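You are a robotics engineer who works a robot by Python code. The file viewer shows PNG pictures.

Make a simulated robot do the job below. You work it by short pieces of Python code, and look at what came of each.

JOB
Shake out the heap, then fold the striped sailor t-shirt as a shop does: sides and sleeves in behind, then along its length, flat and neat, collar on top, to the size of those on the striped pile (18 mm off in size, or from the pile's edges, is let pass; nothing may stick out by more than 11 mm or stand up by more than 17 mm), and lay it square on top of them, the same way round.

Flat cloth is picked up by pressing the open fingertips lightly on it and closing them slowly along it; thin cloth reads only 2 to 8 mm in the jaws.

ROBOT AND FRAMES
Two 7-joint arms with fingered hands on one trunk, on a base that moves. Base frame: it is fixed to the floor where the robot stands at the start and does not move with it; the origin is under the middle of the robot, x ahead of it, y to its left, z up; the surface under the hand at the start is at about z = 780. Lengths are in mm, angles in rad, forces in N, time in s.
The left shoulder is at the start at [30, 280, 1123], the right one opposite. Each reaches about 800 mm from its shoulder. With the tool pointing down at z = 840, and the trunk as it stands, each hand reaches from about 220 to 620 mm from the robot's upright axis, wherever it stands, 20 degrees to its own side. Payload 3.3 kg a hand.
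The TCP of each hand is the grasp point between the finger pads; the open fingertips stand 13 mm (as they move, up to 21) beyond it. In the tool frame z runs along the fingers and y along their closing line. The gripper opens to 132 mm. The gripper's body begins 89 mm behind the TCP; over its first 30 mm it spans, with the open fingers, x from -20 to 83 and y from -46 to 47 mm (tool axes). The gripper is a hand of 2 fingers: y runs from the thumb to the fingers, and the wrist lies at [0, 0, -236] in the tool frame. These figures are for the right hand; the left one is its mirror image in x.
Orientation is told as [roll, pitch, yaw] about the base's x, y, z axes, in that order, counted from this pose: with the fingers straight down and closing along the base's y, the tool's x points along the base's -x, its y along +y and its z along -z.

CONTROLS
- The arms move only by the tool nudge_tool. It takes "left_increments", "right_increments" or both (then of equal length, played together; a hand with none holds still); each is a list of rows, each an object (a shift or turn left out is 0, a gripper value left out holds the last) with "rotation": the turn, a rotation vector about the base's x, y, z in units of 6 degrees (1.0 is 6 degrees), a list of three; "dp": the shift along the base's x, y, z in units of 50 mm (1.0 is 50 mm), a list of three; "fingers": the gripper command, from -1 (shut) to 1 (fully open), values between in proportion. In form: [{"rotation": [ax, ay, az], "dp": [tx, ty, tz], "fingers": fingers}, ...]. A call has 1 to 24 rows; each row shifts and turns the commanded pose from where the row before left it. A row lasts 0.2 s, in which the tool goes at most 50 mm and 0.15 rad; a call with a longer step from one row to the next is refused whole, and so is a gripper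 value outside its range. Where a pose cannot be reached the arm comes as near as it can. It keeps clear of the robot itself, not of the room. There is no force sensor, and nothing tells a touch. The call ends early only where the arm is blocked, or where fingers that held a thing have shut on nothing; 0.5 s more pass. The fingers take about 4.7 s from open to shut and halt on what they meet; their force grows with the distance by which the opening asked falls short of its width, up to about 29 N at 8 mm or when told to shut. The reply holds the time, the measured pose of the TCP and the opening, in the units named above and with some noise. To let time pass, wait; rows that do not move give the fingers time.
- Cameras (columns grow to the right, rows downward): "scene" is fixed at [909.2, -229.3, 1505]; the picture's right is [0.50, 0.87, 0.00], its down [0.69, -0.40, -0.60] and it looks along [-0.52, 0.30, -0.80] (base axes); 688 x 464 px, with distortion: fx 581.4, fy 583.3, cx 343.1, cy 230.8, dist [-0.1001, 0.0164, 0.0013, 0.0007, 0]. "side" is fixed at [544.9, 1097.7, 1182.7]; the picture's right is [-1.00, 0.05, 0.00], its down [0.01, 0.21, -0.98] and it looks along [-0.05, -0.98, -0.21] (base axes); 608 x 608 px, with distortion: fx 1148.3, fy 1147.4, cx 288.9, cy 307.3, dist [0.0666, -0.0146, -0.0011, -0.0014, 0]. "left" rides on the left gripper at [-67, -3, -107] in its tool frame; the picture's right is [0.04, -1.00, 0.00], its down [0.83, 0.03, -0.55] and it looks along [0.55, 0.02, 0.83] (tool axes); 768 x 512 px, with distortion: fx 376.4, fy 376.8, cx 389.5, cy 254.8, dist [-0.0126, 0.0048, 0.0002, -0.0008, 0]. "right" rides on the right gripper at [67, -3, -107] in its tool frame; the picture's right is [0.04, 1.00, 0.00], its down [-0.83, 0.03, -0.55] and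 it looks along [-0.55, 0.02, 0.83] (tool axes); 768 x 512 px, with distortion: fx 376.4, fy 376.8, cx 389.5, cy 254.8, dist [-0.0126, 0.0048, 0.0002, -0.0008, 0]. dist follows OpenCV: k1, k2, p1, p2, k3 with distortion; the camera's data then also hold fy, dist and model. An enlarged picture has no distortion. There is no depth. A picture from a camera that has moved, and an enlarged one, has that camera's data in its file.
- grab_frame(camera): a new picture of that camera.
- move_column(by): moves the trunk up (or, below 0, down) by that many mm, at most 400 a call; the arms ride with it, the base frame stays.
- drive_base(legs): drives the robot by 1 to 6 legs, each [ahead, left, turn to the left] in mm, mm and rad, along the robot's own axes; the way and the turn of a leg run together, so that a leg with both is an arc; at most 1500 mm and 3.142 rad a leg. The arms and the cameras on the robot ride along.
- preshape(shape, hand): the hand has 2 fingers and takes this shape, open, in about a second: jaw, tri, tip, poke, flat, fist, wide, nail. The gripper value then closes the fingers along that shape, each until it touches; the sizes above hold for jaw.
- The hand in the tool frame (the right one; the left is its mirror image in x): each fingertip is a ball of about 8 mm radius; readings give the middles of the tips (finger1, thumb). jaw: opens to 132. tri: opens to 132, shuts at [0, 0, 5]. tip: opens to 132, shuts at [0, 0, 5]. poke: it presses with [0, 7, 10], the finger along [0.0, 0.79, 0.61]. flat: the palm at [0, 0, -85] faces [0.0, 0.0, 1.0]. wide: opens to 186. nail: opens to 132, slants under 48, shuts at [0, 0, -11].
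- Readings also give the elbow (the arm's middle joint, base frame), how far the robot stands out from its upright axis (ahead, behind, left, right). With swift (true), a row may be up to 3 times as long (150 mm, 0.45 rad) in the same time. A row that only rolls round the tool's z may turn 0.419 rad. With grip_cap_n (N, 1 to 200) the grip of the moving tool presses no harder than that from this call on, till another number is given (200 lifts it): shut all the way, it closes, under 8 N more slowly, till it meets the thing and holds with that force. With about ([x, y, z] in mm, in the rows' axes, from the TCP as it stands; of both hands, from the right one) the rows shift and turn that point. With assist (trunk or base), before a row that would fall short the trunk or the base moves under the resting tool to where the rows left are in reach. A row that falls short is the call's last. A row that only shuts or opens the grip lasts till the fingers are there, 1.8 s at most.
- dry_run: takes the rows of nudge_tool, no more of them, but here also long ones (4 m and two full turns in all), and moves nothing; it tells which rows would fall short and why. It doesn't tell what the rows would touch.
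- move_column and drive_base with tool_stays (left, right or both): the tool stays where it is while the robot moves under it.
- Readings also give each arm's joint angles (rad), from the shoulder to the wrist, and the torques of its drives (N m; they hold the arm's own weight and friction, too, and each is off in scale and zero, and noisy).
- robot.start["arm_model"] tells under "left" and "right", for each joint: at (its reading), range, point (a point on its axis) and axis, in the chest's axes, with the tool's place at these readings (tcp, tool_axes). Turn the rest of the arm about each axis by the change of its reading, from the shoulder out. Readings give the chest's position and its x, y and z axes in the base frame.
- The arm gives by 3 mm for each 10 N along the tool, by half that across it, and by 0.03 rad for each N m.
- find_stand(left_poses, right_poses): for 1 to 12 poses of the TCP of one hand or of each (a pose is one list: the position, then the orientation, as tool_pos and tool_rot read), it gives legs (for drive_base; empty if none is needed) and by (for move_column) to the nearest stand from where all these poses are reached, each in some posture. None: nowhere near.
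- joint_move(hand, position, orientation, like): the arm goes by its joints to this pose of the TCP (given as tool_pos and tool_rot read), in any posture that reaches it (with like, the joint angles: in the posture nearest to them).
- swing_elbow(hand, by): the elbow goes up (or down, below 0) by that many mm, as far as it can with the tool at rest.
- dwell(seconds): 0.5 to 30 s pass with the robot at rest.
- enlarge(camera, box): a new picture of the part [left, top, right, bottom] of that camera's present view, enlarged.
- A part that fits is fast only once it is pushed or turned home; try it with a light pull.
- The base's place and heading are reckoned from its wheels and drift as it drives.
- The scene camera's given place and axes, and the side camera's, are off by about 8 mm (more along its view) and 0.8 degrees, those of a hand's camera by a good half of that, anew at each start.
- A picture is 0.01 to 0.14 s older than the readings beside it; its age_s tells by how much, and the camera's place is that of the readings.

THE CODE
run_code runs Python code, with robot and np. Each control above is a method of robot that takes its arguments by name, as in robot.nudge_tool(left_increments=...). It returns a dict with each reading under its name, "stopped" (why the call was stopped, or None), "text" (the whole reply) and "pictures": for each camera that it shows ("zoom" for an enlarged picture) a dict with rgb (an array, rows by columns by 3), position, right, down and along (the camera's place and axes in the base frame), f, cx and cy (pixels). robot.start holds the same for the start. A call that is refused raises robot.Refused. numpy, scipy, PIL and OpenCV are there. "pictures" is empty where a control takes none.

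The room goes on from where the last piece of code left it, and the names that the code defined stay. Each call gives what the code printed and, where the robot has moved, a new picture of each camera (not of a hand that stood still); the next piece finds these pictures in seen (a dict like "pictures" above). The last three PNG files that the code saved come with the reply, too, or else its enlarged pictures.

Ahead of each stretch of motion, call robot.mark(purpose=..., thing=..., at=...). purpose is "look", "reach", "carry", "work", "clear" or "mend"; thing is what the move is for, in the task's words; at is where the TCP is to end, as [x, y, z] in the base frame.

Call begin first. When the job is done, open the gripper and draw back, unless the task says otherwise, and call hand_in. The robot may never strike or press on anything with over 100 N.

Request:
begin()

```text
The code runs in /workdir/runs/start0.
time: 0.0
left_tool_pos: [380.5, 151.9, 1000.2]
left_tool_rot: [0.0, 0.002, 0.0]
left_grip_width: 131.7
left_shape: jaw
left_fingertips: [[0.1, 74.0, 5.0], [-0.2, -75.2, 5.1]]
left_joint angles: [2.419, 0.232, -2.007, 1.723, -1.23, 0.728, -1.698]
left_joint torques: [12.22, 1.51, 3.21, -2.18, -0.11, -0.08, 0.04]
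left_elbow: [241.0, 322.0, 1322.0]
right_tool_pos: [393.9, -110.5, 1075.3]
right_tool_rot: [-0.002, 0.002, 0.002]
right_grip_width: 131.7
right_shape: jaw
right_fingertips: [[0.7, 74.8, 5.1], [0.0, -74.6, 5.4]]
right_joint angles: [2.601, -0.026, -2.178, 1.374, -1.215, 1.073, 1.279]
right_joint torques: [10.6, 3.6, 2.4, -4.15, 0.04, 0.02, -0.03]
right_elbow: [206.0, -249.0, 1356.0]
trunk travel left (down, up): [-405.0, 356.0]
robot x, y, heading: [-0.4, -3.0, 0.003]
stands out: [470.0, 280.0, 390.0, 340.0]
chest position: [14.7, 0.4, 1123.3]
chest axes: [[0.9986, 0.0, -0.0536], [0.0, 1.0, -0.0004], [0.0536, 0.0004, 0.9986]]
at 0 s; pictures: scene, right, left, side
```

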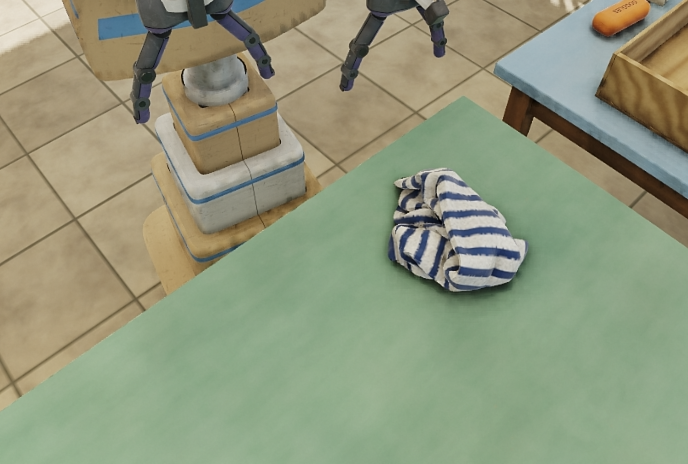

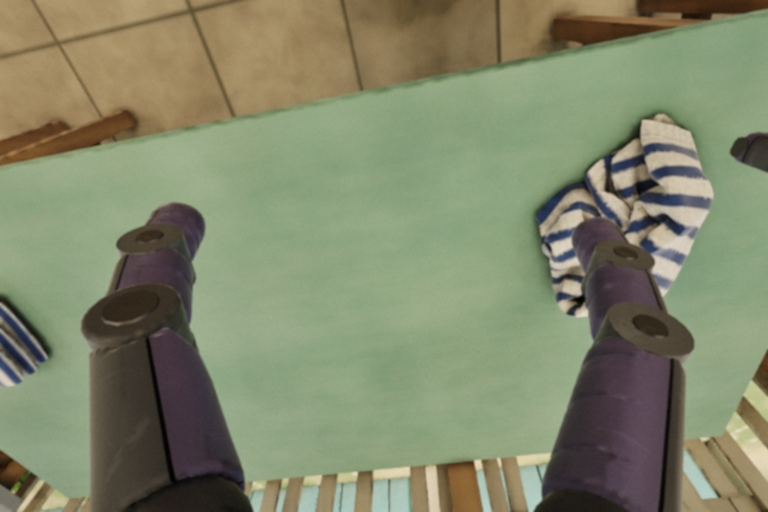

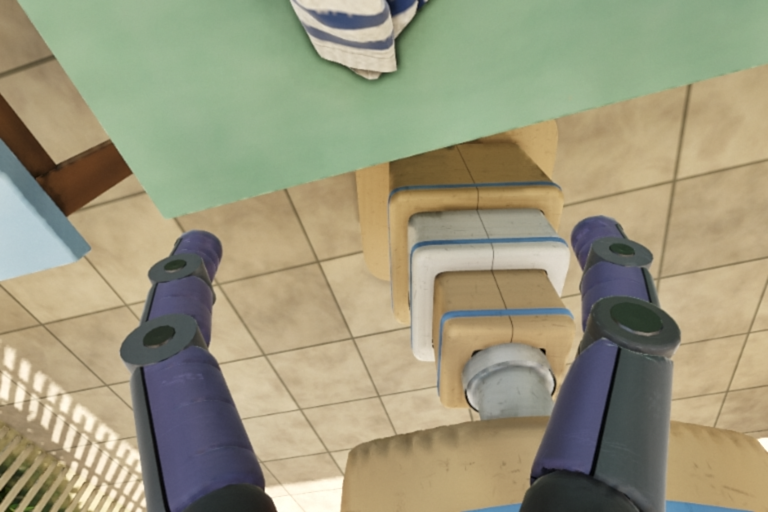

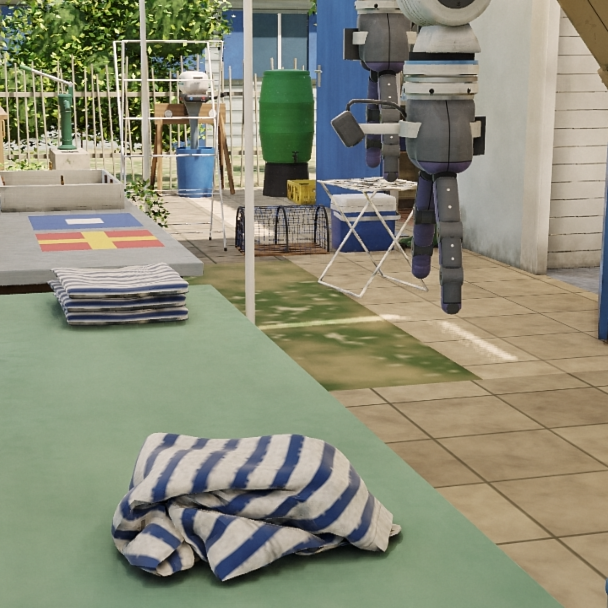

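```python
import numpy as np, cv2
from PIL import Image
print(robot.start.keys())
for k,v in robot.start['pictures'].items():
    print(k,{a:(b if a!='rgb' else b.shape) for a,b in v.items()})
print(robot.start['arm_model'])
print(robot.start['text'])
```

```text
dict_keys(['stopped', 'text', 'time', 'left_tool_pos', 'left_tool_rot', 'left_grip_width', 'left_shape', 'left_fingertips', 'left_joint angles', 'left_joint torques', 'left_elbow', 'right_tool_pos', 'right_tool_rot', 'right_grip_width', 'right_shape', 'right_fingertips', 'right_joint angles', 'right_joint torques', 'right_elbow', 'trunk travel left (down, up)', 'robot x, y, heading', 'stands out', 'chest position', 'chest axes', 'pictures', 'arm_model'])
scene {'position': array([ 909.2, -229.3, 1505. ]), 'right': array([0.5012, 0.8653, 0.    ]), 'down': array([ 0.6917, -0.4006, -0.6009]), 'along': array([-0.52  ,  0.3012, -0.7993]), 'f': 581.4, 'cx': 343.1, 'cy': 230.8, 'fy': 583.3, 'dist': array([-0.1001,  0.0164,  0.0013,  0.0007,  0.    ]), 'model': 'radial', 'age_s': 0.083, 'rgb': (464, 688, 3)}
right {'position': array([ 326.8, -113.3, 1182.4]), 'right': array([-0.0425,  0.9991, -0.0022]), 'down': array([0.8335, 0.0366, 0.5514]), 'along': array([ 0.5509,  0.0217, -0.8343]), 'f': 376.4, 'cx': 389.5, 'cy': 254.8, 'fy': 376.8, 'dist': array([-0.0126,  0.0048,  0.0002, -0.0008,  0.    ]), 'model': 'radial', 'age_s': 0.068, 'rgb': (512, 768, 3)}
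left {'position': array([ 447.4,  148.4, 1107.1]), 'right': array([-4.060e-02, -9.992e-01,  6.000e-04]), 'down': array([-0.8319,  0.034 ,  0.5539]), 'along': array([-0.5535,  0.0219, -0.8326]), 'f': 376.4, 'cx': 389.5, 'cy': 254.8, 'fy': 376.8, 'dist': array([-0.0126,  0.0048,  0.0002, -0.0008,  0.    ]), 'model': 'radial', 'age_s': 0.088, 'rgb': (512, 768, 3)}
side {'position': array([ 544.9, 1097.7, 1182.7]), 'right': array([-0.9989,  0.0466,  0.    ]), 'down': array([ 0.0098,  0.2108, -0.9775]), 'along': array([-0.0455, -0.9764, -0.2111]), 'f': 1148.3, 'cx': 288.9, 'cy': 307.3, 'fy': 1147.4, 'dist': array([ 0.0666, -0.0146, -0.0011, -0.0014,  0.    ]), 'model': 'radial', 'age_s': 0.073, 'rgb': (608, 608, 3)}
{'left': {'at': [2.4192, 0.23195, -2.00748, 1.72247, -1.22976, 0.7278, -1.69803], 'range': [[-1.15192, 2.96706], [-0.40143, 2.56563], [-2.56563, 2.56563], [0.03491, 2.51327], [-1.46608, 1.46608], [-2.00713, 2.00713], [-3.00197, 3.00197]], 'point': [[15.7, 213.8, 0.9], [15.7, 279.8, 0.9], [71.7, 299.9, 64.9], [215.2, 321.7, 210.8], [305.0, 144.9, 185.0], [354.6, 150.9, 134.9], [357.7, 150.9, 80.0]], 'axis': [[0.0, -1.0, -0.0004], [-0.7528, -0.0003, 0.6583], [-0.6407, -0.2296, -0.7327], [0.6181, 0.4119, -0.6695], [-0.7021, -0.0938, -0.7059], [-0.1264, 0.992, -0.0061], [-0.0562, -0.001, 0.9984]], 'slides': [False, False, False, False, False, False, False], 'tcp': [367.9, 151.1, -101.1], 'tool_axes': [[-0.9984, 0.0003, -0.0562], [0.0003, 1.0, 0.0011], [0.0562, 0.001, -0.9984]]}, 'right': {'at': [2.60106, -0.02583, -2.17747, 1.37392, -1.21457, 1.07355, 1.28002], 'range': [[-1.15192, 2.96706], [-0.40143, 2.56563], [-2.56563, 2.56563], [0.03491, 2.51327], [-1.46608, 1.46608], [-2.00713, 2.00713], [-3.00197, 3.00197]], 'point': [[15.7, -214.6, 0.7], [15.7, -280.6, 0.7], [60.4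, -278.4, 75.7], [178.1, -249.9, 242.1], [302.5, -93.3, 240.8], [363.9, -111.1, 210.4], [367.0, -111.1, 155.5]], 'axis': [[0.0, -1.0, -0.0004], [0.8594, 0.0002, -0.5114], [0.5112, 0.0256, 0.8591], [-0.7135, 0.5698, 0.4076], [0.4076, -0.1356, 0.903], [0.2852, 0.9583, 0.0152], [0.0556, -0.0007, -0.9985]], 'slides': [False, False, False, False, False, False, False], 'tcp': [377.1, -111.2, -25.5], 'tool_axes': [[-0.9985, -0.001, -0.0556], [-0.001, 1.0, -0.0008], [0.0556, -0.0007, -0.9985]]}}
time: 0.0
left_tool_pos: [380.5, 151.9, 1000.2]
left_tool_rot: [0.0, 0.002, 0.0]
left_grip_width: 131.7
left_shape: jaw
left_fingertips: [[0.1, 74.0, 5.0], [-0.2, -75.2, 5.1]]
left_joint angles: [2.419, 0.232, -2.007, 1.723, -1.23, 0.728, -1.698]
left_joint torques: [12.22, 1.51, 3.21, -2.18, -0.11, -0.08, 0.04]
left_elbow: [241.0, 322.0, 1322.0]
right_tool_pos: [393.9, -110.5, 1075.3]
right_tool_rot: [-0.002, 0.002, 0.002]
right_grip_width: 131.7
right_shape: jaw
right_fingertips: [[0.7, 74.8, 5.1], [0.0, -74.6, 5.4]]
right_joint angles: [2.601, -0.026, -2.178, 1.374, -1.215, 1.073, 1.279]
right_joint torques: [10.6, 3.6, 2.4, -4.15, 0.04, 0.02, -0.03]
right_elbow: [206.0, -249.0, 1356.0]
trunk travel left (down, up): [-405.0, 356.0]
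robot x, y, heading: [-0.4, -3.0, 0.003]
stands out: [470.0, 280.0, 390.0, 340.0]
chest position: [14.7, 0.4, 1123.3]
chest axes: [[0.9986, 0.0, -0.0536], [0.0, 1.0, -0.0004], [0.0536, 0.0004, 0.9986]]
at 0 s; pictures: none, as the robot has not moved
```

```python
import os
from scipy.spatial.transform import Rotation as Rot
def K(c): return np.array([[c['f'],0,c['cx']],[0,c.get('fy',c['f']),c['cy']],[0,0,1.]])
def Dd(c): return np.array(c.get('dist',np.zeros(5)),float) if c.get('dist') is not None else np.zeros(5)
def Rm(c): return np.array([c['right'],c['down'],c['along']],float)
def ray(c,uv):
    uv=np.array(uv,float).reshape(-1,1,2)
    n=cv2.undistortPoints(uv,K(c),Dd(c)).reshape(-1,2)
    d=np.c_[n,np.ones(len(n))]@Rm(c)
    return d/np.linalg.norm(d,axis=1)[:,None]
def onz(c,uv,z=780):
    d=ray(c,uv); p=np.array(c['position'],float)
    return p+d*((z-p[2])/d[:,2])[:,None]
def proj(c,P):
    P=np.array(P,float).reshape(-1,3)
    q=(P-np.array(c['position']))@Rm(c).T
    x=q[:,0]/q[:,2]; y=q[:,1]/q[:,2]; k1,k2,p1,p2,k3=Dd(c)
    r2=x*x+y*y; s=1+k1*r2+k2*r2*r2+k3*r2**3
    xd=x*s+2*p1*x*y+p2*(r2+2*x*x); yd=y*s+p1*(r2+2*y*y)+2*p2*x*y
    uv=np.c_[c['f']*xd+c['cx'],c.get('fy',c['f'])*yd+c['cy']]
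    uv[(q[:,2]<=0)|(r2>3)]=-1e4
    return uv
def tri(cs,uvs):
    A=np.zeros((3,3));b=np.zeros(3);L=[]
    for c,uv in zip(cs,uvs):
        d=ray(c,uv)[0];p=np.array(c['position'],float);M=np.eye(3)-np.outer(d,d);A+=M;b+=M@p;L.append((M,p))
    X=np.linalg.solve(A,b)
    return X,[float(np.linalg.norm(M@(X-p))) for M,p in L]
def top(c,xr,yr,z=780,s=1.0,grid=50,name=None):
    # picture: up = +x, left = +y
    xs=np.arange(xr[1],xr[0],-1/s); ys=np.arange(yr[1],yr[0],-1/s)
    X,Y=np.meshgrid(xs,ys,indexing='ij')
    uv=proj(c,np.c_[X.ravel(),Y.ravel(),np.full(X.size,z)]).astype(np.float32)
    im=cv2.remap(np.ascontiguousarray(c['rgb']),uv[:,0].reshape(X.shape),uv[:,1].reshape(X.shape),cv2.INTER_CUBIC)
    if grid:
        ov=im.copy()
        for x in range(int(np.ceil(xr[0]/grid))*grid,int(xr[1])+1,grid):
            r=int(round((xr[1]-x)*s)); cv2.line(ov,(0,r),(im.shape[1],r),(255,255,0),1)
        for y in range(int(np.ceil(yr[0]/grid))*grid,int(yr[1])+1,grid):
            q=int(round((yr[1]-y)*s)); cv2.line(ov,(q,0),(q,im.shape[0]),(255,255,0),1)
        im=cv2.addWeighted(ov,0.3,im,0.7,0)
        for x in range(int(np.ceil(xr[0]/grid))*grid,int(xr[1])+1,grid):
            r=int(round((xr[1]-x)*s)); cv2.putText(im,str(x),(2,r-2),0,0.4,(255,0,0),1)
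        for y in range(int(np.ceil(yr[0]/grid))*grid,int(yr[1])+1,grid):
            q=int(round((yr[1]-y)*s)); cv2.putText(im,str(y),(q+1,12),0,0.35,(255,0,0),1)
    if name: Image.fromarray(im).save(name)
    return im
S0=robot.start['pictures']
top(S0['scene'],(200,1300),(-1000,600),s=0.7,grid=100,name='t1.png')
top(S0['right'],(200,1300),(-1000,600),s=0.7,grid=100,name='t2.png')
top(S0['side'],(200,1300),(-1000,600),s=0.7,grid=100,name='t3.png')
```

```text
at 0 s; pictures: t1.png, t2.png, t3.png
```

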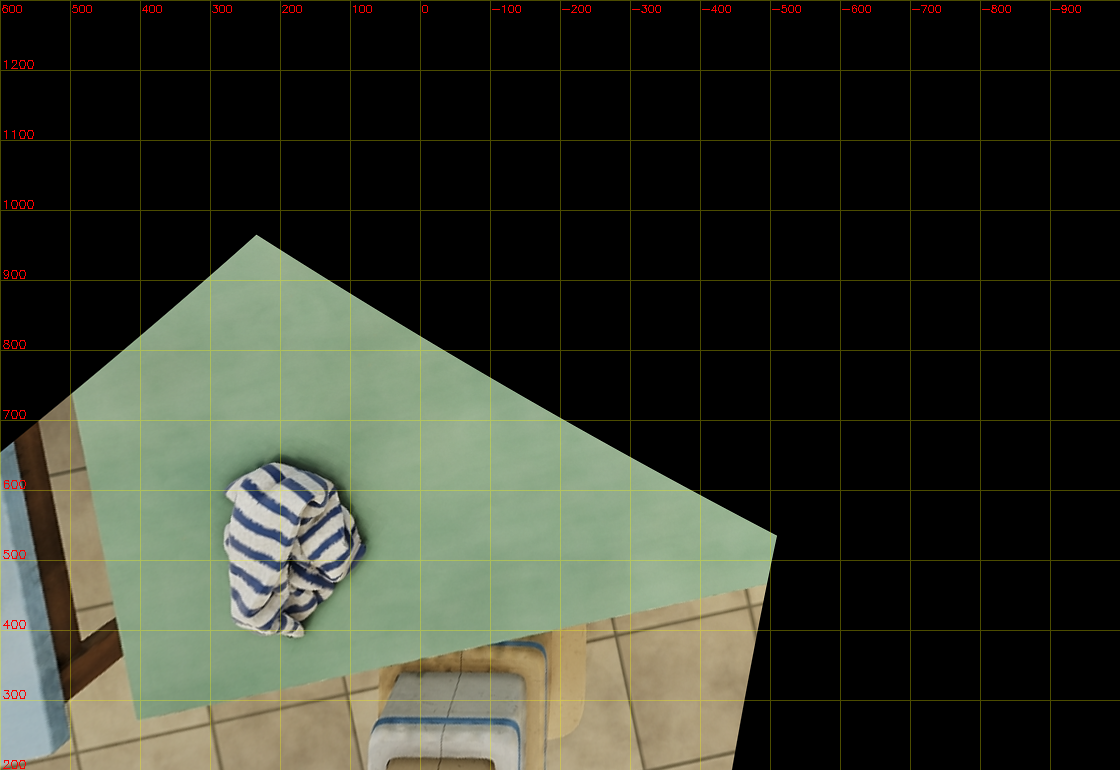

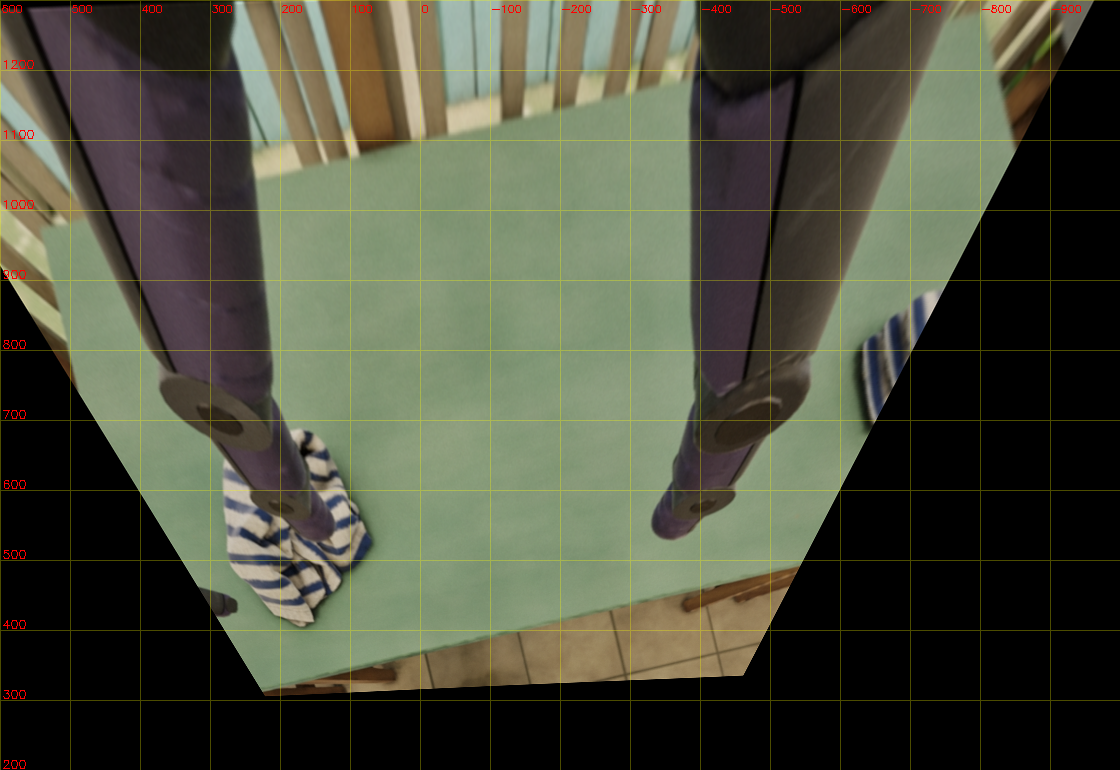

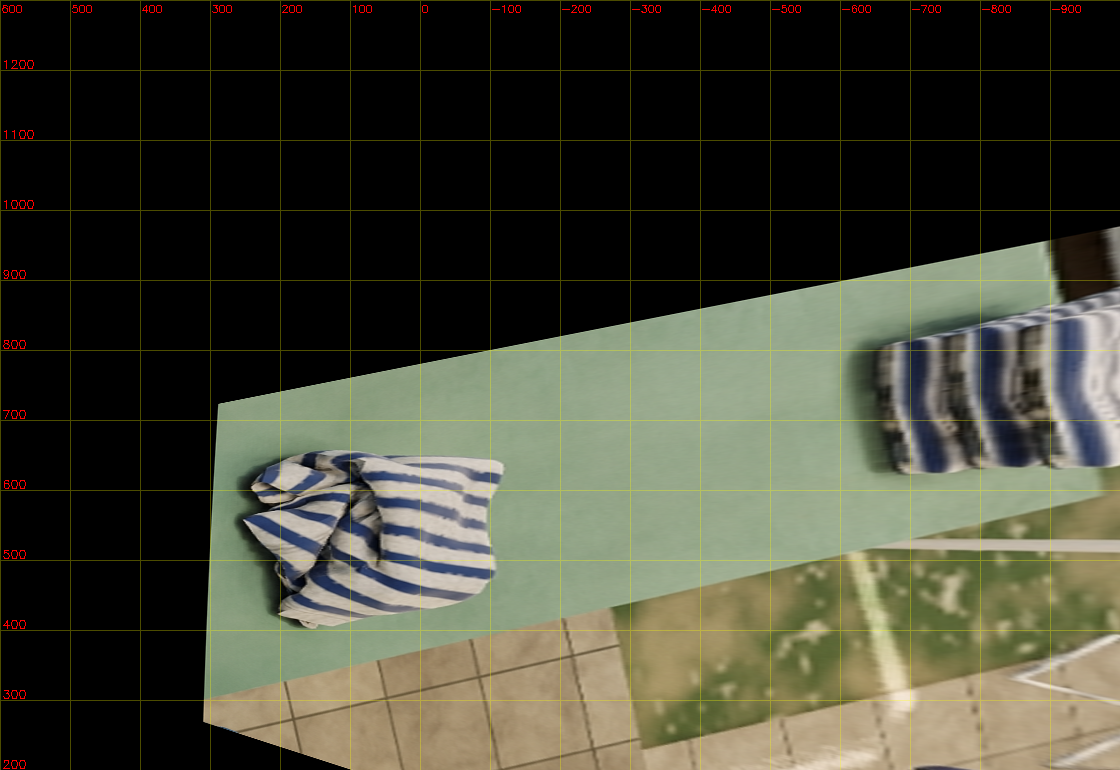

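```python
def zoom(cam,box,name=None):
    r=robot.enlarge(camera=cam,box=list(box)); z=r['pictures']['zoom']
    if name: Image.fromarray(z['rgb']).save(name)
    return z
z1=zoom('scene',(370,150,550,310),'z1.png')
z2=zoom('side',(30,230,220,350),'z2.png')
z3=zoom('side',(90,400,420,600),'z3.png')
print(z1['rgb'].shape,z2['rgb'].shape)
```

```text
(459, 688, 3) (608, 608, 3)
at 0 s; pictures: z1.png, z2.png, z3.png
```

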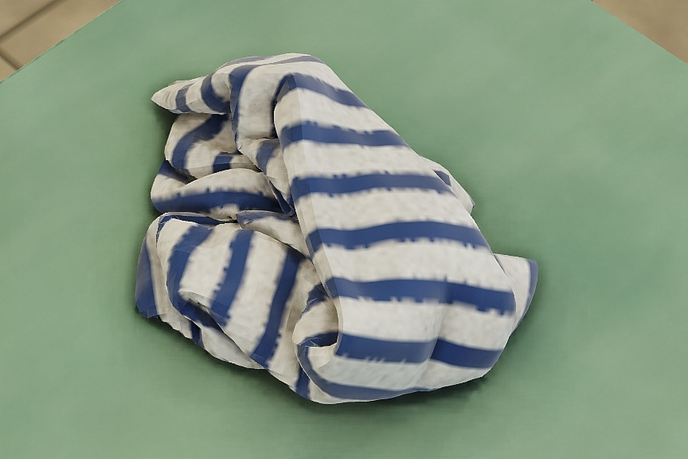

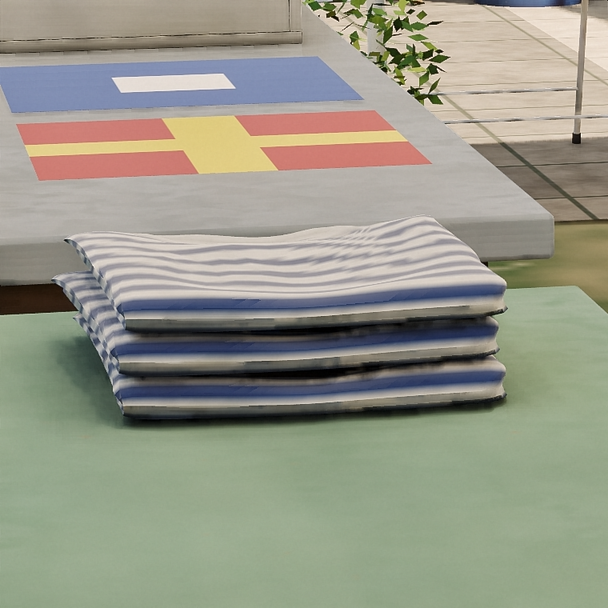

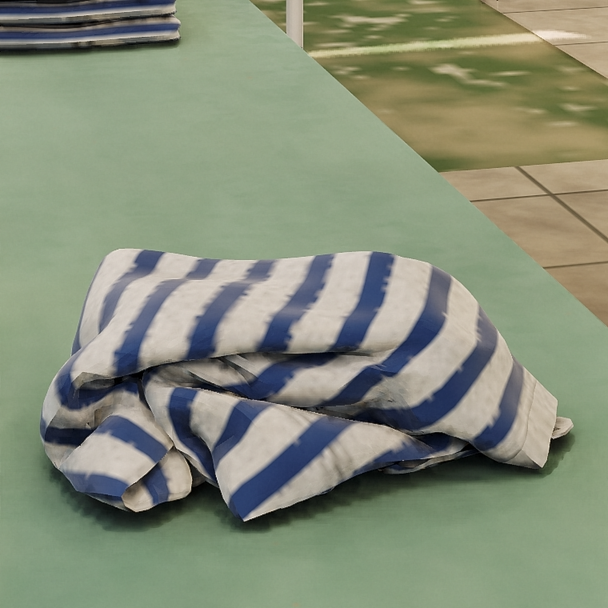

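```python
z4=zoom('right',(510,90,750,330),'z1.png')
z5=zoom('left',(270,0,450,120),'z2.png')
z6=zoom('side',(300,470,420,590),'z3.png')
```

```text
at 0 s; pictures: z1.png, z2.png, z3.png
```

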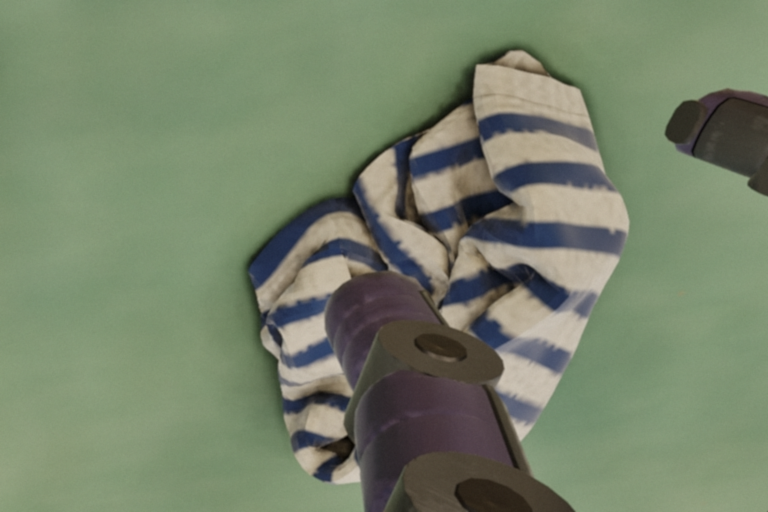

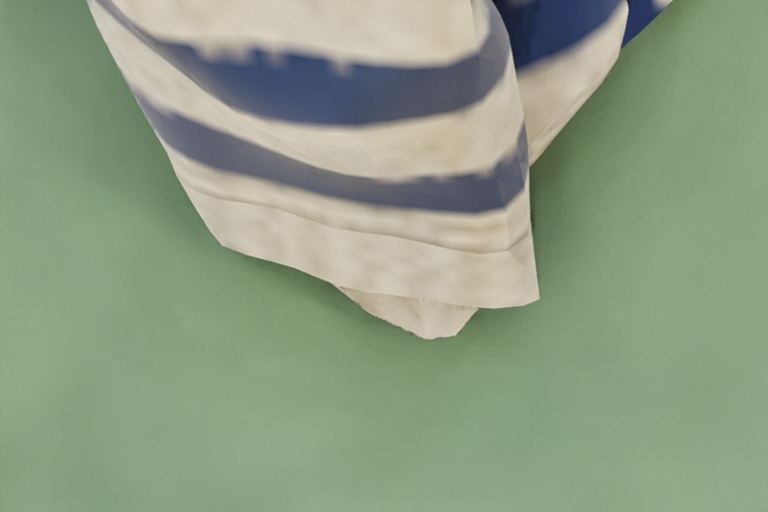

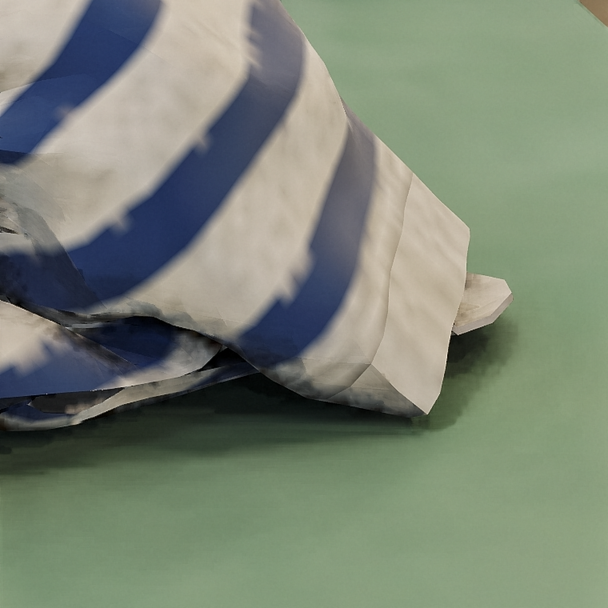

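```python
z7=zoom('side',(100,470,250,600),'z1.png')
z8=zoom('scene',(380,160,470,240),'z2.png')
z9=zoom('scene',(380,215,490,300),'z3.png')
```

```text
at 0 s; pictures: z1.png, z2.png, z3.png
```

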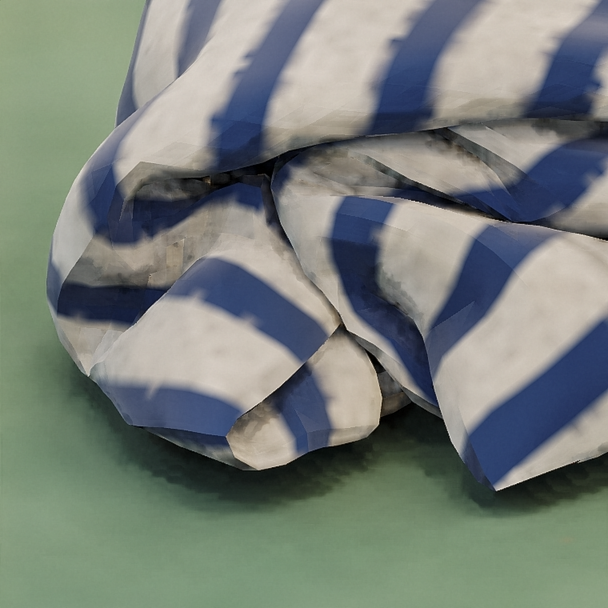

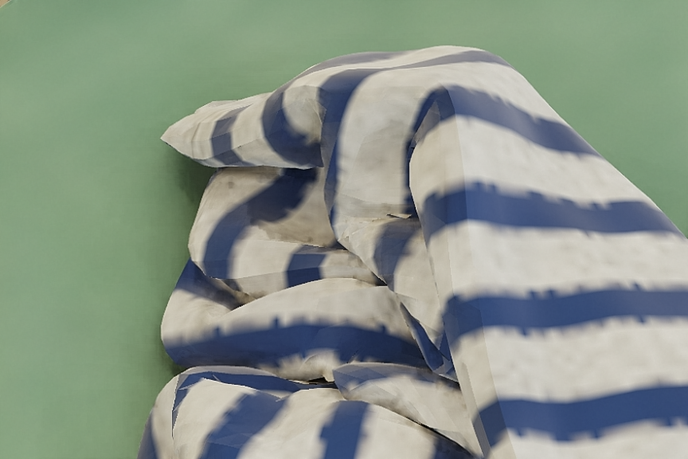

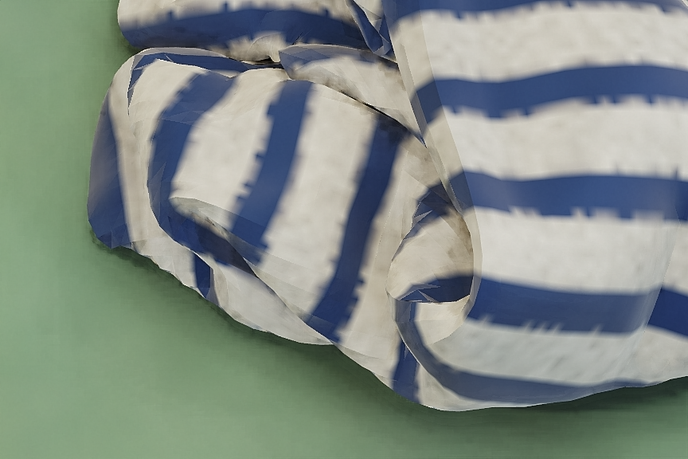

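```python
# hem corner (left zoom 538,298; right zoom 476,66 ; side zoom 470,232)
print('A',tri([z5,z4,z6],[(538,298),(476,66),(470,232)]))
print('B',tri([z5,z4,z6],[(221,245),(580,89),(426,415)]))
print('C',tri([z5,z4,z6],[(435,338),(517,50),(513,293)]))
sc,rc,lc,sd=S0['scene'],S0['right'],S0['left'],S0['side']
print('corner',tri([sc,lc],[(464,96),(166,218)]))
print(onz(sc,[(464,96),(0,411),(688,246)]), onz(lc,[(166,218),(768,64),(18,0)]), onz(rc,[(0,166),(768,11),(250,481),(550,452),(725,432)]), onz(sd,[(212,285),(560,607),(0,295)]))
# column
print('col top seg front-left',tri([sc,lc],[(276,108),(443,318)]))
print('col mid seg',tri([sc,lc],[(303,157),(412,247)]), tri([sc,lc],[(190,205),(566,243)]))
for h in('left','right'):
    p=np.array(robot.start[h+'_tool_pos']);R0=np.diag([-1,1,-1.])
    T=np.array([p+R0@np.array(t) for t in robot.start[h+'_fingertips']])
    print(h,T,proj(sc,T),proj(sd,T),proj(S0[h],T))
a=zoom('scene',(110,0,470,140),'z1.png')
b=zoom('side',(340,130,520,330),'z2.png')
```

```text
A (array([408.6118896 , 145.80756668, 788.63288684]), [3.011813702156845, 3.147863720014818, 1.5496774938293232])
B (array([420.32034041, 204.35095641, 781.33284477]), [4.987039966053857, 3.000591077867504, 3.726169907471494])
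C (array([402.40397773, 164.81482598, 784.92191762]), [3.1157634327803057, 2.131836250527958, 1.655797838337717])
corner (array([299.57946717, 366.54034729, 809.1480405 ]), [11.181560560040007, 11.181560560039918])
[[ 275.11446817  404.95032778  780.        ]
 [ 466.44725002 -494.2719151   780.        ]
 [ 736.79936243  501.77546162  780.        ]] [[ 282.32151052  374.53475316  780.        ]
 [ 397.83644404 -148.23218746  780.        ]
 [ 461.8510936   416.07265928  780.        ]] [[ 492.78979134 -542.3718304   780.        ]
 [ 314.24822046  227.49376463  780.        ]
 [1185.34822532 -376.46039261  780.        ]
 [1043.5691553   233.30823287  780.        ]
 [ 962.62174259  543.95311264  780.        ]] [[ 589.25540341 -964.05958482  780.        ]
 [ 304.60369165  308.72623864  780.        ]
 [ 954.96294515 -888.92407792  780.        ]]
col top seg front-left (array([101.25724584,  91.40386628, 748.7074349 ]), [5.483580638838603, 5.483580638838685])
col mid seg (array([138.92762523, 124.61100089, 631.69032703]), [4.685632524690097, 4.685632524690035]) (array([ 114.79751164, -123.34630147,  599.68717642]), [5.567105327569797, 5.567105327569876])
left [[380.4 225.9 995.2]
 [380.7  76.7 995.1]] [[433.49794375  60.78551232]
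 [343.04601087  94.80156673]] [[447.12716    304.58330811]
 [417.03833733 270.48762108]] [[176.63953407 244.54541704]
 [605.80482016 228.61663392]]
right [[ 393.2  -35.7 1070.2]
 [ 393.9 -185.1 1069.9]] [[265.29330454  82.38195044]
 [143.06383871 128.09818667]] [[388.67560395 175.49548844]
 [370.46811733 162.53633036]] [[602.38278927 244.34961745]
 [173.5395146  229.44172802]]
at 0 s; pictures: z1.png, z2.png
```

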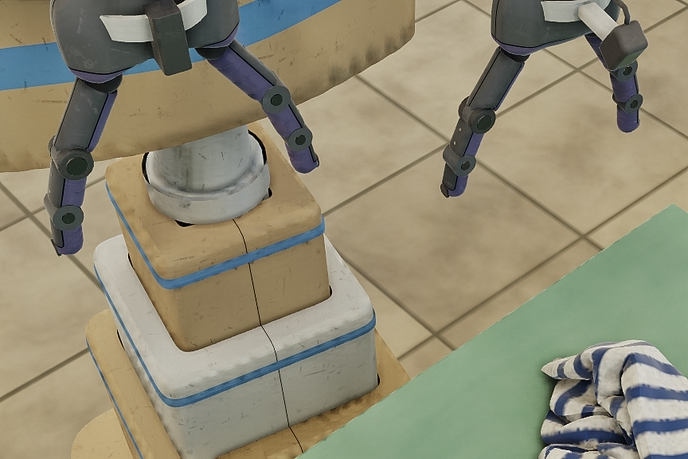

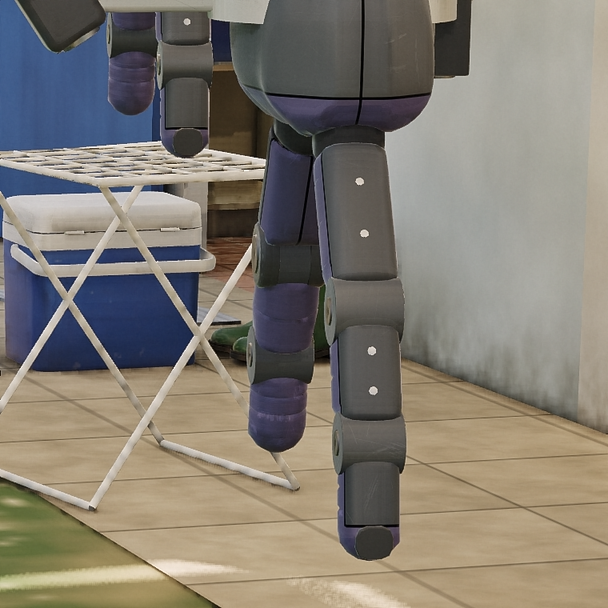

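```python
print(onz(rc,[(133,120),(62,128),(556,28),(640,5)],0))
print(onz(lc,[(556,120),(358,172),(370,280),(68,210),(128,160)],0))
print(onz(sc,[(143,225),(165,290),(320,180)],250))
a=zoom('right',(0,60,200,200),'z1.png')
b=zoom('right',(520,0,768,120),'z2.png')
c=zoom('left',(300,80,620,300),'z3.png')
```

```text
[[  648.16644258  -887.53129483     0.        ]
 [  681.48082869 -1116.4141793      0.        ]
 [  353.96022752   336.4753362      0.        ]
 [  292.16367553   543.08960213     0.        ]]
[[ 154.84966564 -318.04551745    0.        ]
 [  21.50682868  262.13518845    0.        ]
 [-397.31363091  254.06335544    0.        ]
 [ -68.45280599 1225.87505922    0.        ]
 [  89.17460597  956.38322627    0.        ]]
[[-201.23658126 -223.5087137   250.        ]
 [  28.13369891 -240.69928302  250.        ]
 [ -99.41125749  277.65632934  250.        ]]
at 0 s; pictures: z1.png, z2.png, z3.png
```

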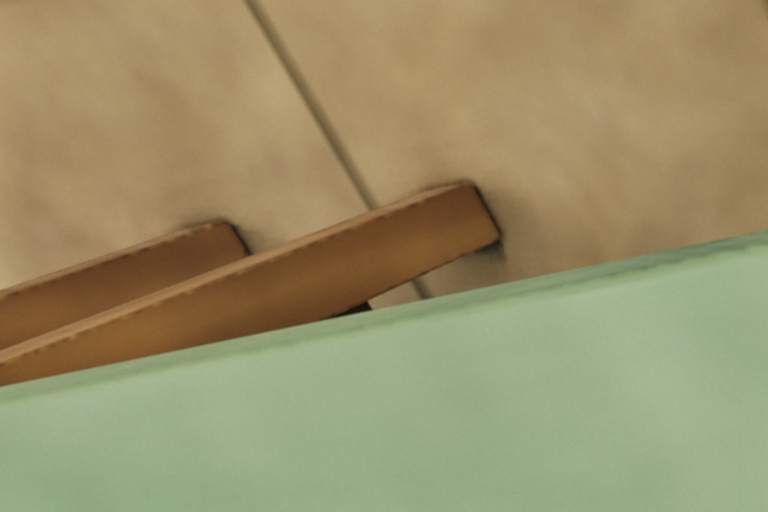

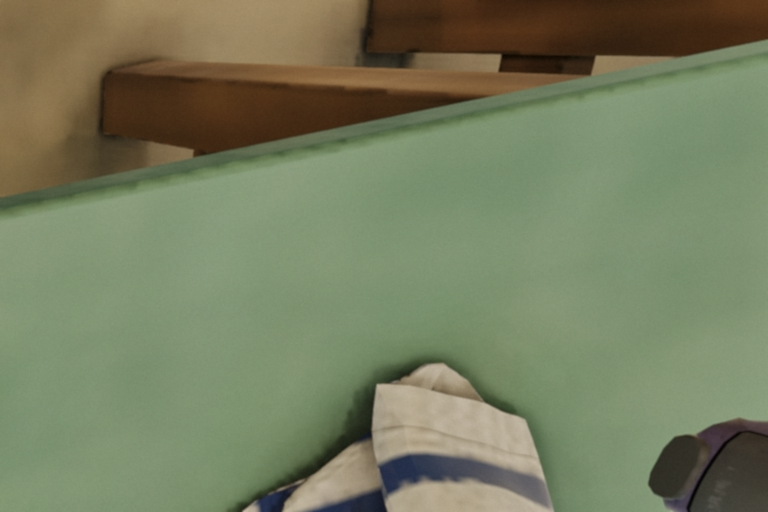

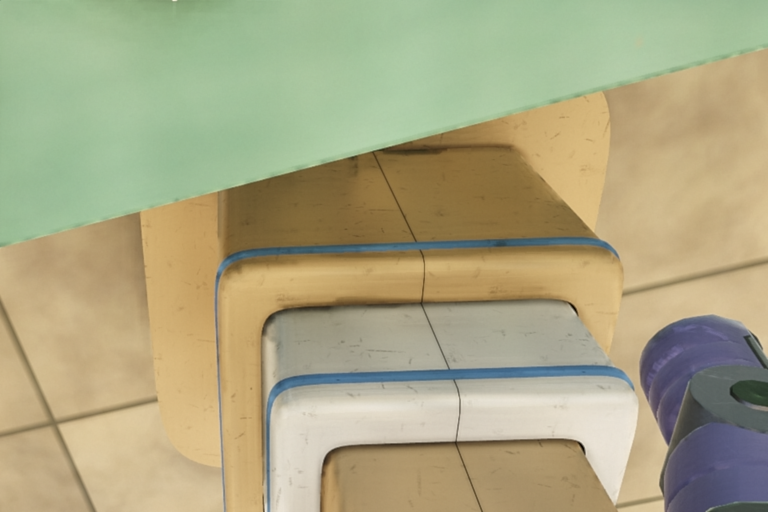

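```python
R0=np.diag([-1,1,-1.])
def toolR(rpy): return Rot.from_euler('xyz',rpy).as_matrix()@R0
def tips(r,h):
    p=np.array(r[h+'_tool_pos']);R=toolR(r[h+'_tool_rot'])
    return np.array([p+R@np.array(t) for t in r[h+'_fingertips']])
def tipsheet(cam,c,P,name,half=30,cal=None):
    out=[];zs=[]
    for X in P:
        u,v=proj(c,X)[0]
        H,W=c['rgb'].shape[:2]
        if not(0<u<W and 0<v<H): zs.append(None);continue
        hw=W/12;hh=H/12
        l=int(np.clip(u-hw,0,W-2*hw-1));t=int(np.clip(v-hh,0,H-2*hh-1))
        z=zoom(cam,(l,t,l+int(2*hw),t+int(2*hh)));zs.append(z)
        zz=cal(z) if cal else z
        im=z['rgb'].copy();q=proj(zz,X)[0];d=(X-zz['position'])@zz['along']
        cv2.circle(im,(int(round(q[0])),int(round(q[1]))),int(round(8*z['f']/d)),(255,0,0),1)
        x0=int(np.clip(q[0]-150,0,im.shape[1]-300));y0=int(np.clip(q[1]-150,0,im.shape[0]-300))
        out.append(im[y0:y0+300,x0:x0+300]);print(len(out)-1,X.round(1),'pred in tile',(q-[x0,y0]).round(1),'origin',x0,y0)
        z['o']=np.array([x0,y0])
    Image.fromarray(np.hstack(out)).save(name)
    return zs
TP=np.vstack([tips(robot.start,'left'),tips(robot.start,'right')])
zsS=tipsheet('scene',sc,TP,'a1.png')
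zsD=tipsheet('side',sd,TP,'a2.png')
print({k:v for k,v in zsS[0].items() if k!='rgb'})
```

```text
0 [380.4 225.9 995.2] pred in tile [150.6 150. ] origin 193 84
1 [380.7  76.7 995.1] pred in tile [150.4 150.7] origin 200 82
2 [ 393.   -35.7 1070.1] pred in tile [150.  150.6] origin 204 87
3 [ 394.  -185.1 1070. ] pred in tile [150.5 150.9] origin 205 85
0 [380.4 225.9 995.2] pred in tile [150.1 150.5] origin 158 160
1 [380.7  76.7 995.1] pred in tile [150.5 151. ] origin 157 159
2 [ 393.   -35.7 1070.1] pred in tile [150.9 150.6] origin 155 160
3 [ 394.  -185.1 1070. ] pred in tile [150.  150.9] origin 159 158
{'position': array([ 909.2, -229.3, 1505. ]), 'right': array([0.5012, 0.8653, 0.    ]), 'down': array([ 0.6917, -0.4006, -0.6009]), 'along': array([-0.52  ,  0.3012, -0.7993]), 'f': 3317.9, 'cx': -178.0, 'cy': 1212.9, 'age_s': 0.083, 'o': array([193,  84])}
at 0 s; pictures: a1.png, a2.png
```

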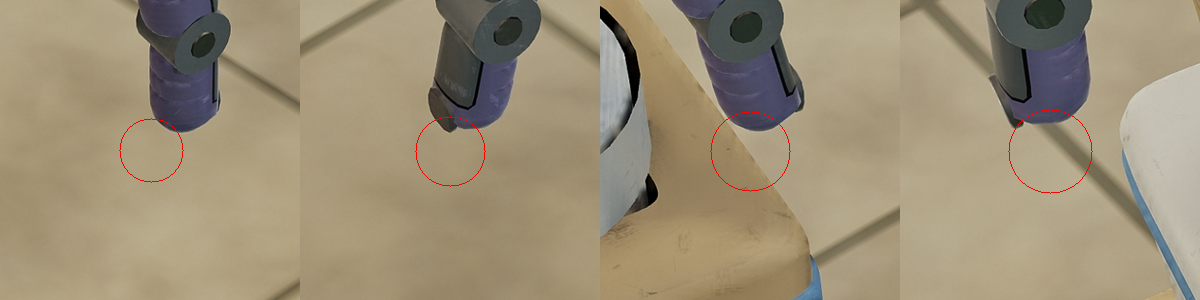

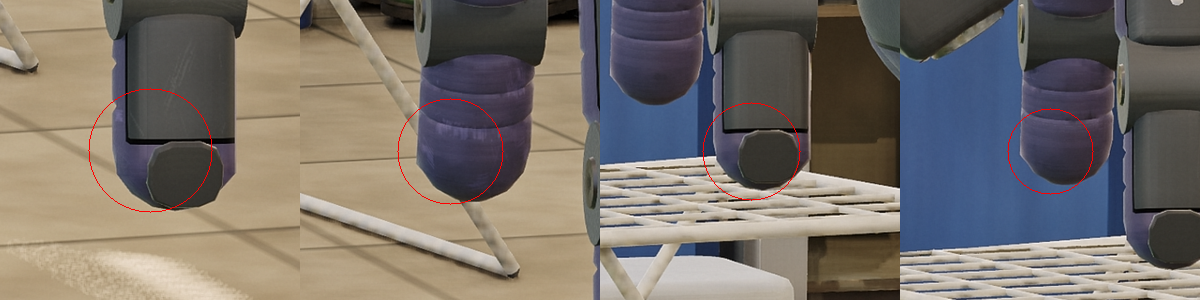

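```python
from scipy.optimize import least_squares
from scipy.ndimage import map_coordinates, gaussian_filter
CAMS=['scene','side','left','right']
PAR=dict(scene=np.zeros(6),side=np.zeros(6),left=np.zeros(6),right=np.zeros(6),table=np.array([780.,0.213,351,338,1085,-1060]),ep={0:np.zeros(3)})
EP=0
def strip(c): return {k:v for k,v in c.items() if k!='rgb'}
def Rz(a): return Rot.from_rotvec([0,0,a]).as_matrix()
def corr(name,c,ep,P=None,out=None):
    # camera in the true world frame (= told frame of epoch 0); with out: in the told frame of that epoch
    P=P or PAR; d=P[name]; M=Rm(c); p=np.array(c['position'],float)
    p=p+M.T@d[:3]; M=Rot.from_rotvec(d[3:]).as_matrix().T@M
    if name in('left','right'):
        e=P['ep'][ep]; Q=Rz(e[2]); p=Q@p+[e[0],e[1],0]; M=M@Q.T
    if out is not None:
        e=P['ep'][out]; Q=Rz(e[2]); p=Q.T@(p-[e[0],e[1],0]); M=M@Q
    o=dict(c);o.update(position=p,right=M[0],down=M[1],along=M[2]);return o
def toW(X,ep,P=None):
    e=(P or PAR)['ep'][ep]; return np.array(X,float)@Rz(e[2]).T+[e[0],e[1],0]
def edgepts(k,P=None,n=60):
    z,th,u0,v0,u1,v1=(P or PAR)['table']
    if k=='near': uv=np.c_[np.full(n,u0),np.linspace(v1+30,v0-30,n)]
    if k=='far': uv=np.c_[np.full(n,u1),np.linspace(v1+30,v0-30,n)]
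    if k=='left': uv=np.c_[np.linspace(u0+30,u1-30,n),np.full(n,v0)]
    if k=='right': uv=np.c_[np.linspace(u0+30,u1-30,n),np.full(n,v1)]
    return np.c_[uv,np.full(n,z)]@Rz(th).T
def green(im):
    f=im.astype(float); return (f[...,1]-np.maximum(f[...,0],f[...,2]))/(f.sum(-1)/3+10)
OBS=[]
def find_edges(name,c,ep,ks,rng=22,draw=None):
    cc=corr(name,c,ep); g=gaussian_filter(green(c['rgb']),0.7); H,W=g.shape; res=[]
    z,th,u0,v0,u1,v1=PAR['table']
    for k in ks:
        X=edgepts(k); inward=Rz(th)@np.array({'near':(1,0,0),'far':(-1,0,0),'left':(0,-1,0),'right':(0,1,0)}[k],float)
        al=X[1]-X[0]; uv=proj(cc,X); t=proj(cc,X+al*0.1)-uv; t/=np.linalg.norm(t,axis=1)[:,None]+1e-9
        nn=np.c_[-t[:,1],t[:,0]]; nn*=np.sign(((proj(cc,X+inward*5)-uv)*nn).sum(1))[:,None]
        pts=[]
        for q,n in zip(uv,nn):
            s=np.arange(rng,-rng,-0.25); L=q+s[:,None]*n
            if L[:,0].min()<1 or L[:,1].min()<1 or L[:,0].max()>W-2 or L[:,1].max()>H-2: continue
            v=map_coordinates(g,[L[:,1],L[:,0]],order=1); a=v[:12].mean()
            if a<0.07: continue
            i=np.argmax(v<a*0.35)
            if i<14 or i>len(v)-14: continue
            b=v[i+6:i+14].mean()
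            if b>0.02: continue
            j=np.argmax(v<(a+b)/2); pts.append(L[j])
        if len(pts)>3:
            pts=np.array(pts); res.append(dict(t='edge',cam=name,c=strip(c),ep=ep,k=k,uv=pts))
            if draw is not None:
                for p in pts: cv2.circle(draw,(int(round(p[0])),int(round(p[1]))),2,(255,0,0),-1)
    return res
def pack(P,eps,pids): return np.concatenate([P[n] for n in CAMS]+[P['table']]+[P['ep'][e] for e in eps]+[P['pts'][i] for i in pids])
def unpack(x,eps,pids):
    P={n:x[6*i:6*i+6] for i,n in enumerate(CAMS)};P['table']=x[24:30];P['ep']={0:np.zeros(3)};o=30
    for e in eps: P['ep'][e]=x[o:o+3];o+=3
    P['pts']={}
    for i in pids: P['pts'][i]=x[o:o+3];o+=3
    return P
def oneres(o,P):
    c=corr(o['cam'],o['c'],o['ep'],P)
    if o['t'] in('tip','pt'):
        X=toW(o['X'],o['ep'],P) if o['t']=='tip' else P['pts'][o['id']]
        d=(X-c['position'])@c['along']
        return (proj(c,X)[0]-o['uv'])*d/c['f']/o.get('s',1.0)
    X=edgepts(o['k'],P,2); n=np.cross(X[0]-c['position'],X[1]-c['position']); n/=np.linalg.norm(n)
    d=ray(c,o['uv']); L=(P['table'][0]-c['position'][2])/d[:,2]
    return (d@n)*L/(1.0*np.sqrt(len(d)/3)*np.maximum(1,L/700))
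def bundle(verbose=True):
    global PAR
    eps=sorted(e for e in PAR['ep'] if e); pids=sorted({o['id'] for o in OBS if o['t']=='pt'})
    PAR.setdefault('pts',{})
    for i in pids:
        if i not in PAR['pts']:
            oo=[o for o in OBS if o.get('id')==i]; PAR['pts'][i]=tri([corr(o['cam'],o['c'],o['ep']) for o in oo],[o['uv'] for o in oo])[0]
    def f(x):
        P=unpack(x,eps,pids); r=[oneres(o,P) for o in OBS]
        for n in('scene','side'): r.append(P[n]/[5,5,9,.009,.009,.009])
        for n in('left','right'): r.append(P[n]/[3,3,4,.005,.005,.005])
        r.append((P['table']-[ZT0,0.213,351,338,1085,-1060])/[ZTS,.1,50,50,50,80])
        for e in eps: r.append((P['ep'][e]-P['ep'][e-1])/[15,15,.02])
        return np.concatenate(r)
    x0=pack(PAR,eps,pids); s=least_squares(f,x0,loss='soft_l1',x_scale='jac')
    PAR=unpack(s.x,eps,pids)
    if verbose:
        for n in CAMS: print(n,PAR[n][:3].round(1),np.degrees(PAR[n][3:]).round(2))
        print('table',PAR['table'].round(4),{e:v.round(4) for e,v in PAR['ep'].items()})
        print([(o['t'],o['cam'],o.get('k',o.get('id','')),round(float(np.sqrt((oneres(o,PAR)**2).sum())),1)) for o in OBS])
ZT0,ZTS=780,4
for z,X,uv in zip(zsS,TP,[(182,100),(178,94),(158,91),(150,83)]): OBS.append(dict(t='tip',cam='scene',c=strip(z),ep=0,X=X,uv=np.array(uv)+z['o']))
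for z,X,uv in zip(zsD,TP,[(174,148),(174,148),(162,141),(166,140)]): OBS.append(dict(t='tip',cam='side',c=strip(z),ep=0,X=X,uv=np.array(uv)+z['o']))
for i,pp in enumerate([[(538,298),(476,66),(470,232)],[(221,245),(580,89),(426,415)]]):
    for cam,z,uv in zip(['left','right','side'],[z5,z4,z6],pp): OBS.append(dict(t='pt',id='h%d'%i,cam=cam,c=strip(z),ep=0,uv=np.array(uv,float),s=1.5))
ims=[]
for n,ks in dict(scene=['near','left'],side=['near','right'],left=['near','left'],right=['far','left','right']).items():
    im=S0[n]['rgb'].copy(); OBS+=find_edges(n,S0[n],0,ks,draw=im); ims.append(cv2.resize(im,(600,450)))
Image.fromarray(np.vstack([np.hstack(ims[:2]),np.hstack(ims[2:])])).save('a1.png')
tl=tipsheet('left',lc,TP[:2],'a2.png'); tr=tipsheet('right',rc,TP[2:],'a3.png')
bundle()
```

```text
0 [380.4 225.9 995.2] pred in tile [150.7 150.6] origin 238 112
1 [380.7  76.7 995.1] pred in tile [150.4 150.2] origin 237 113
0 [ 393.   -35.7 1070.1] pred in tile [150.6 150.8] origin 234 107
1 [ 394.  -185.1 1070. ] pred in tile [150.5 150.3] origin 237 109
scene [0.7 0.  8.6] [-0.74 -0.21 -0.76]
side [-1.7 -0.  12.4] [-0.04  0.03 -0.29]
left [-1.5 -2.3 -4.4] [ 0.12 -0.05 -0.13]
right [-1.1 -1.  -0.3] [-0.03 -0.03  0.08]
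table [ 7.7961230e+02  2.2350000e-01  3.6113540e+02  3.1224590e+02
  1.0716131e+03 -1.0719637e+03] {0: array([0., 0., 0.])}
[('tip', 'scene', '', 0.2), ('tip', 'scene', '', 1.6), ('tip', 'scene', '', 1.3), ('tip', 'scene', '', 0.1), ('tip', 'side', '', 0.4), ('tip', 'side', '', 0.9), ('tip', 'side', '', 0.9), ('tip', 'side', '', 0.3), ('pt', 'left', 'h0', 0.3), ('pt', 'right', 'h0', 0.5), ('pt', 'side', 'h0', 0.7), ('pt', 'left', 'h1', 0.8), ('pt', 'right', 'h1', 0.6), ('pt', 'side', 'h1', 2.0), ('edge', 'scene', 'near', 0.4), ('edge', 'scene', 'left', 0.5), ('edge', 'side', 'near', 1.2), ('edge', 'side', 'right', 5.4), ('edge', 'left', 'near', 0.6), ('edge', 'right', 'far', 1.2), ('edge', 'right', 'left', 0.6), ('edge', 'right', 'right', 0.8)]
at 0 s; pictures: a1.png, a2.png, a3.png
```

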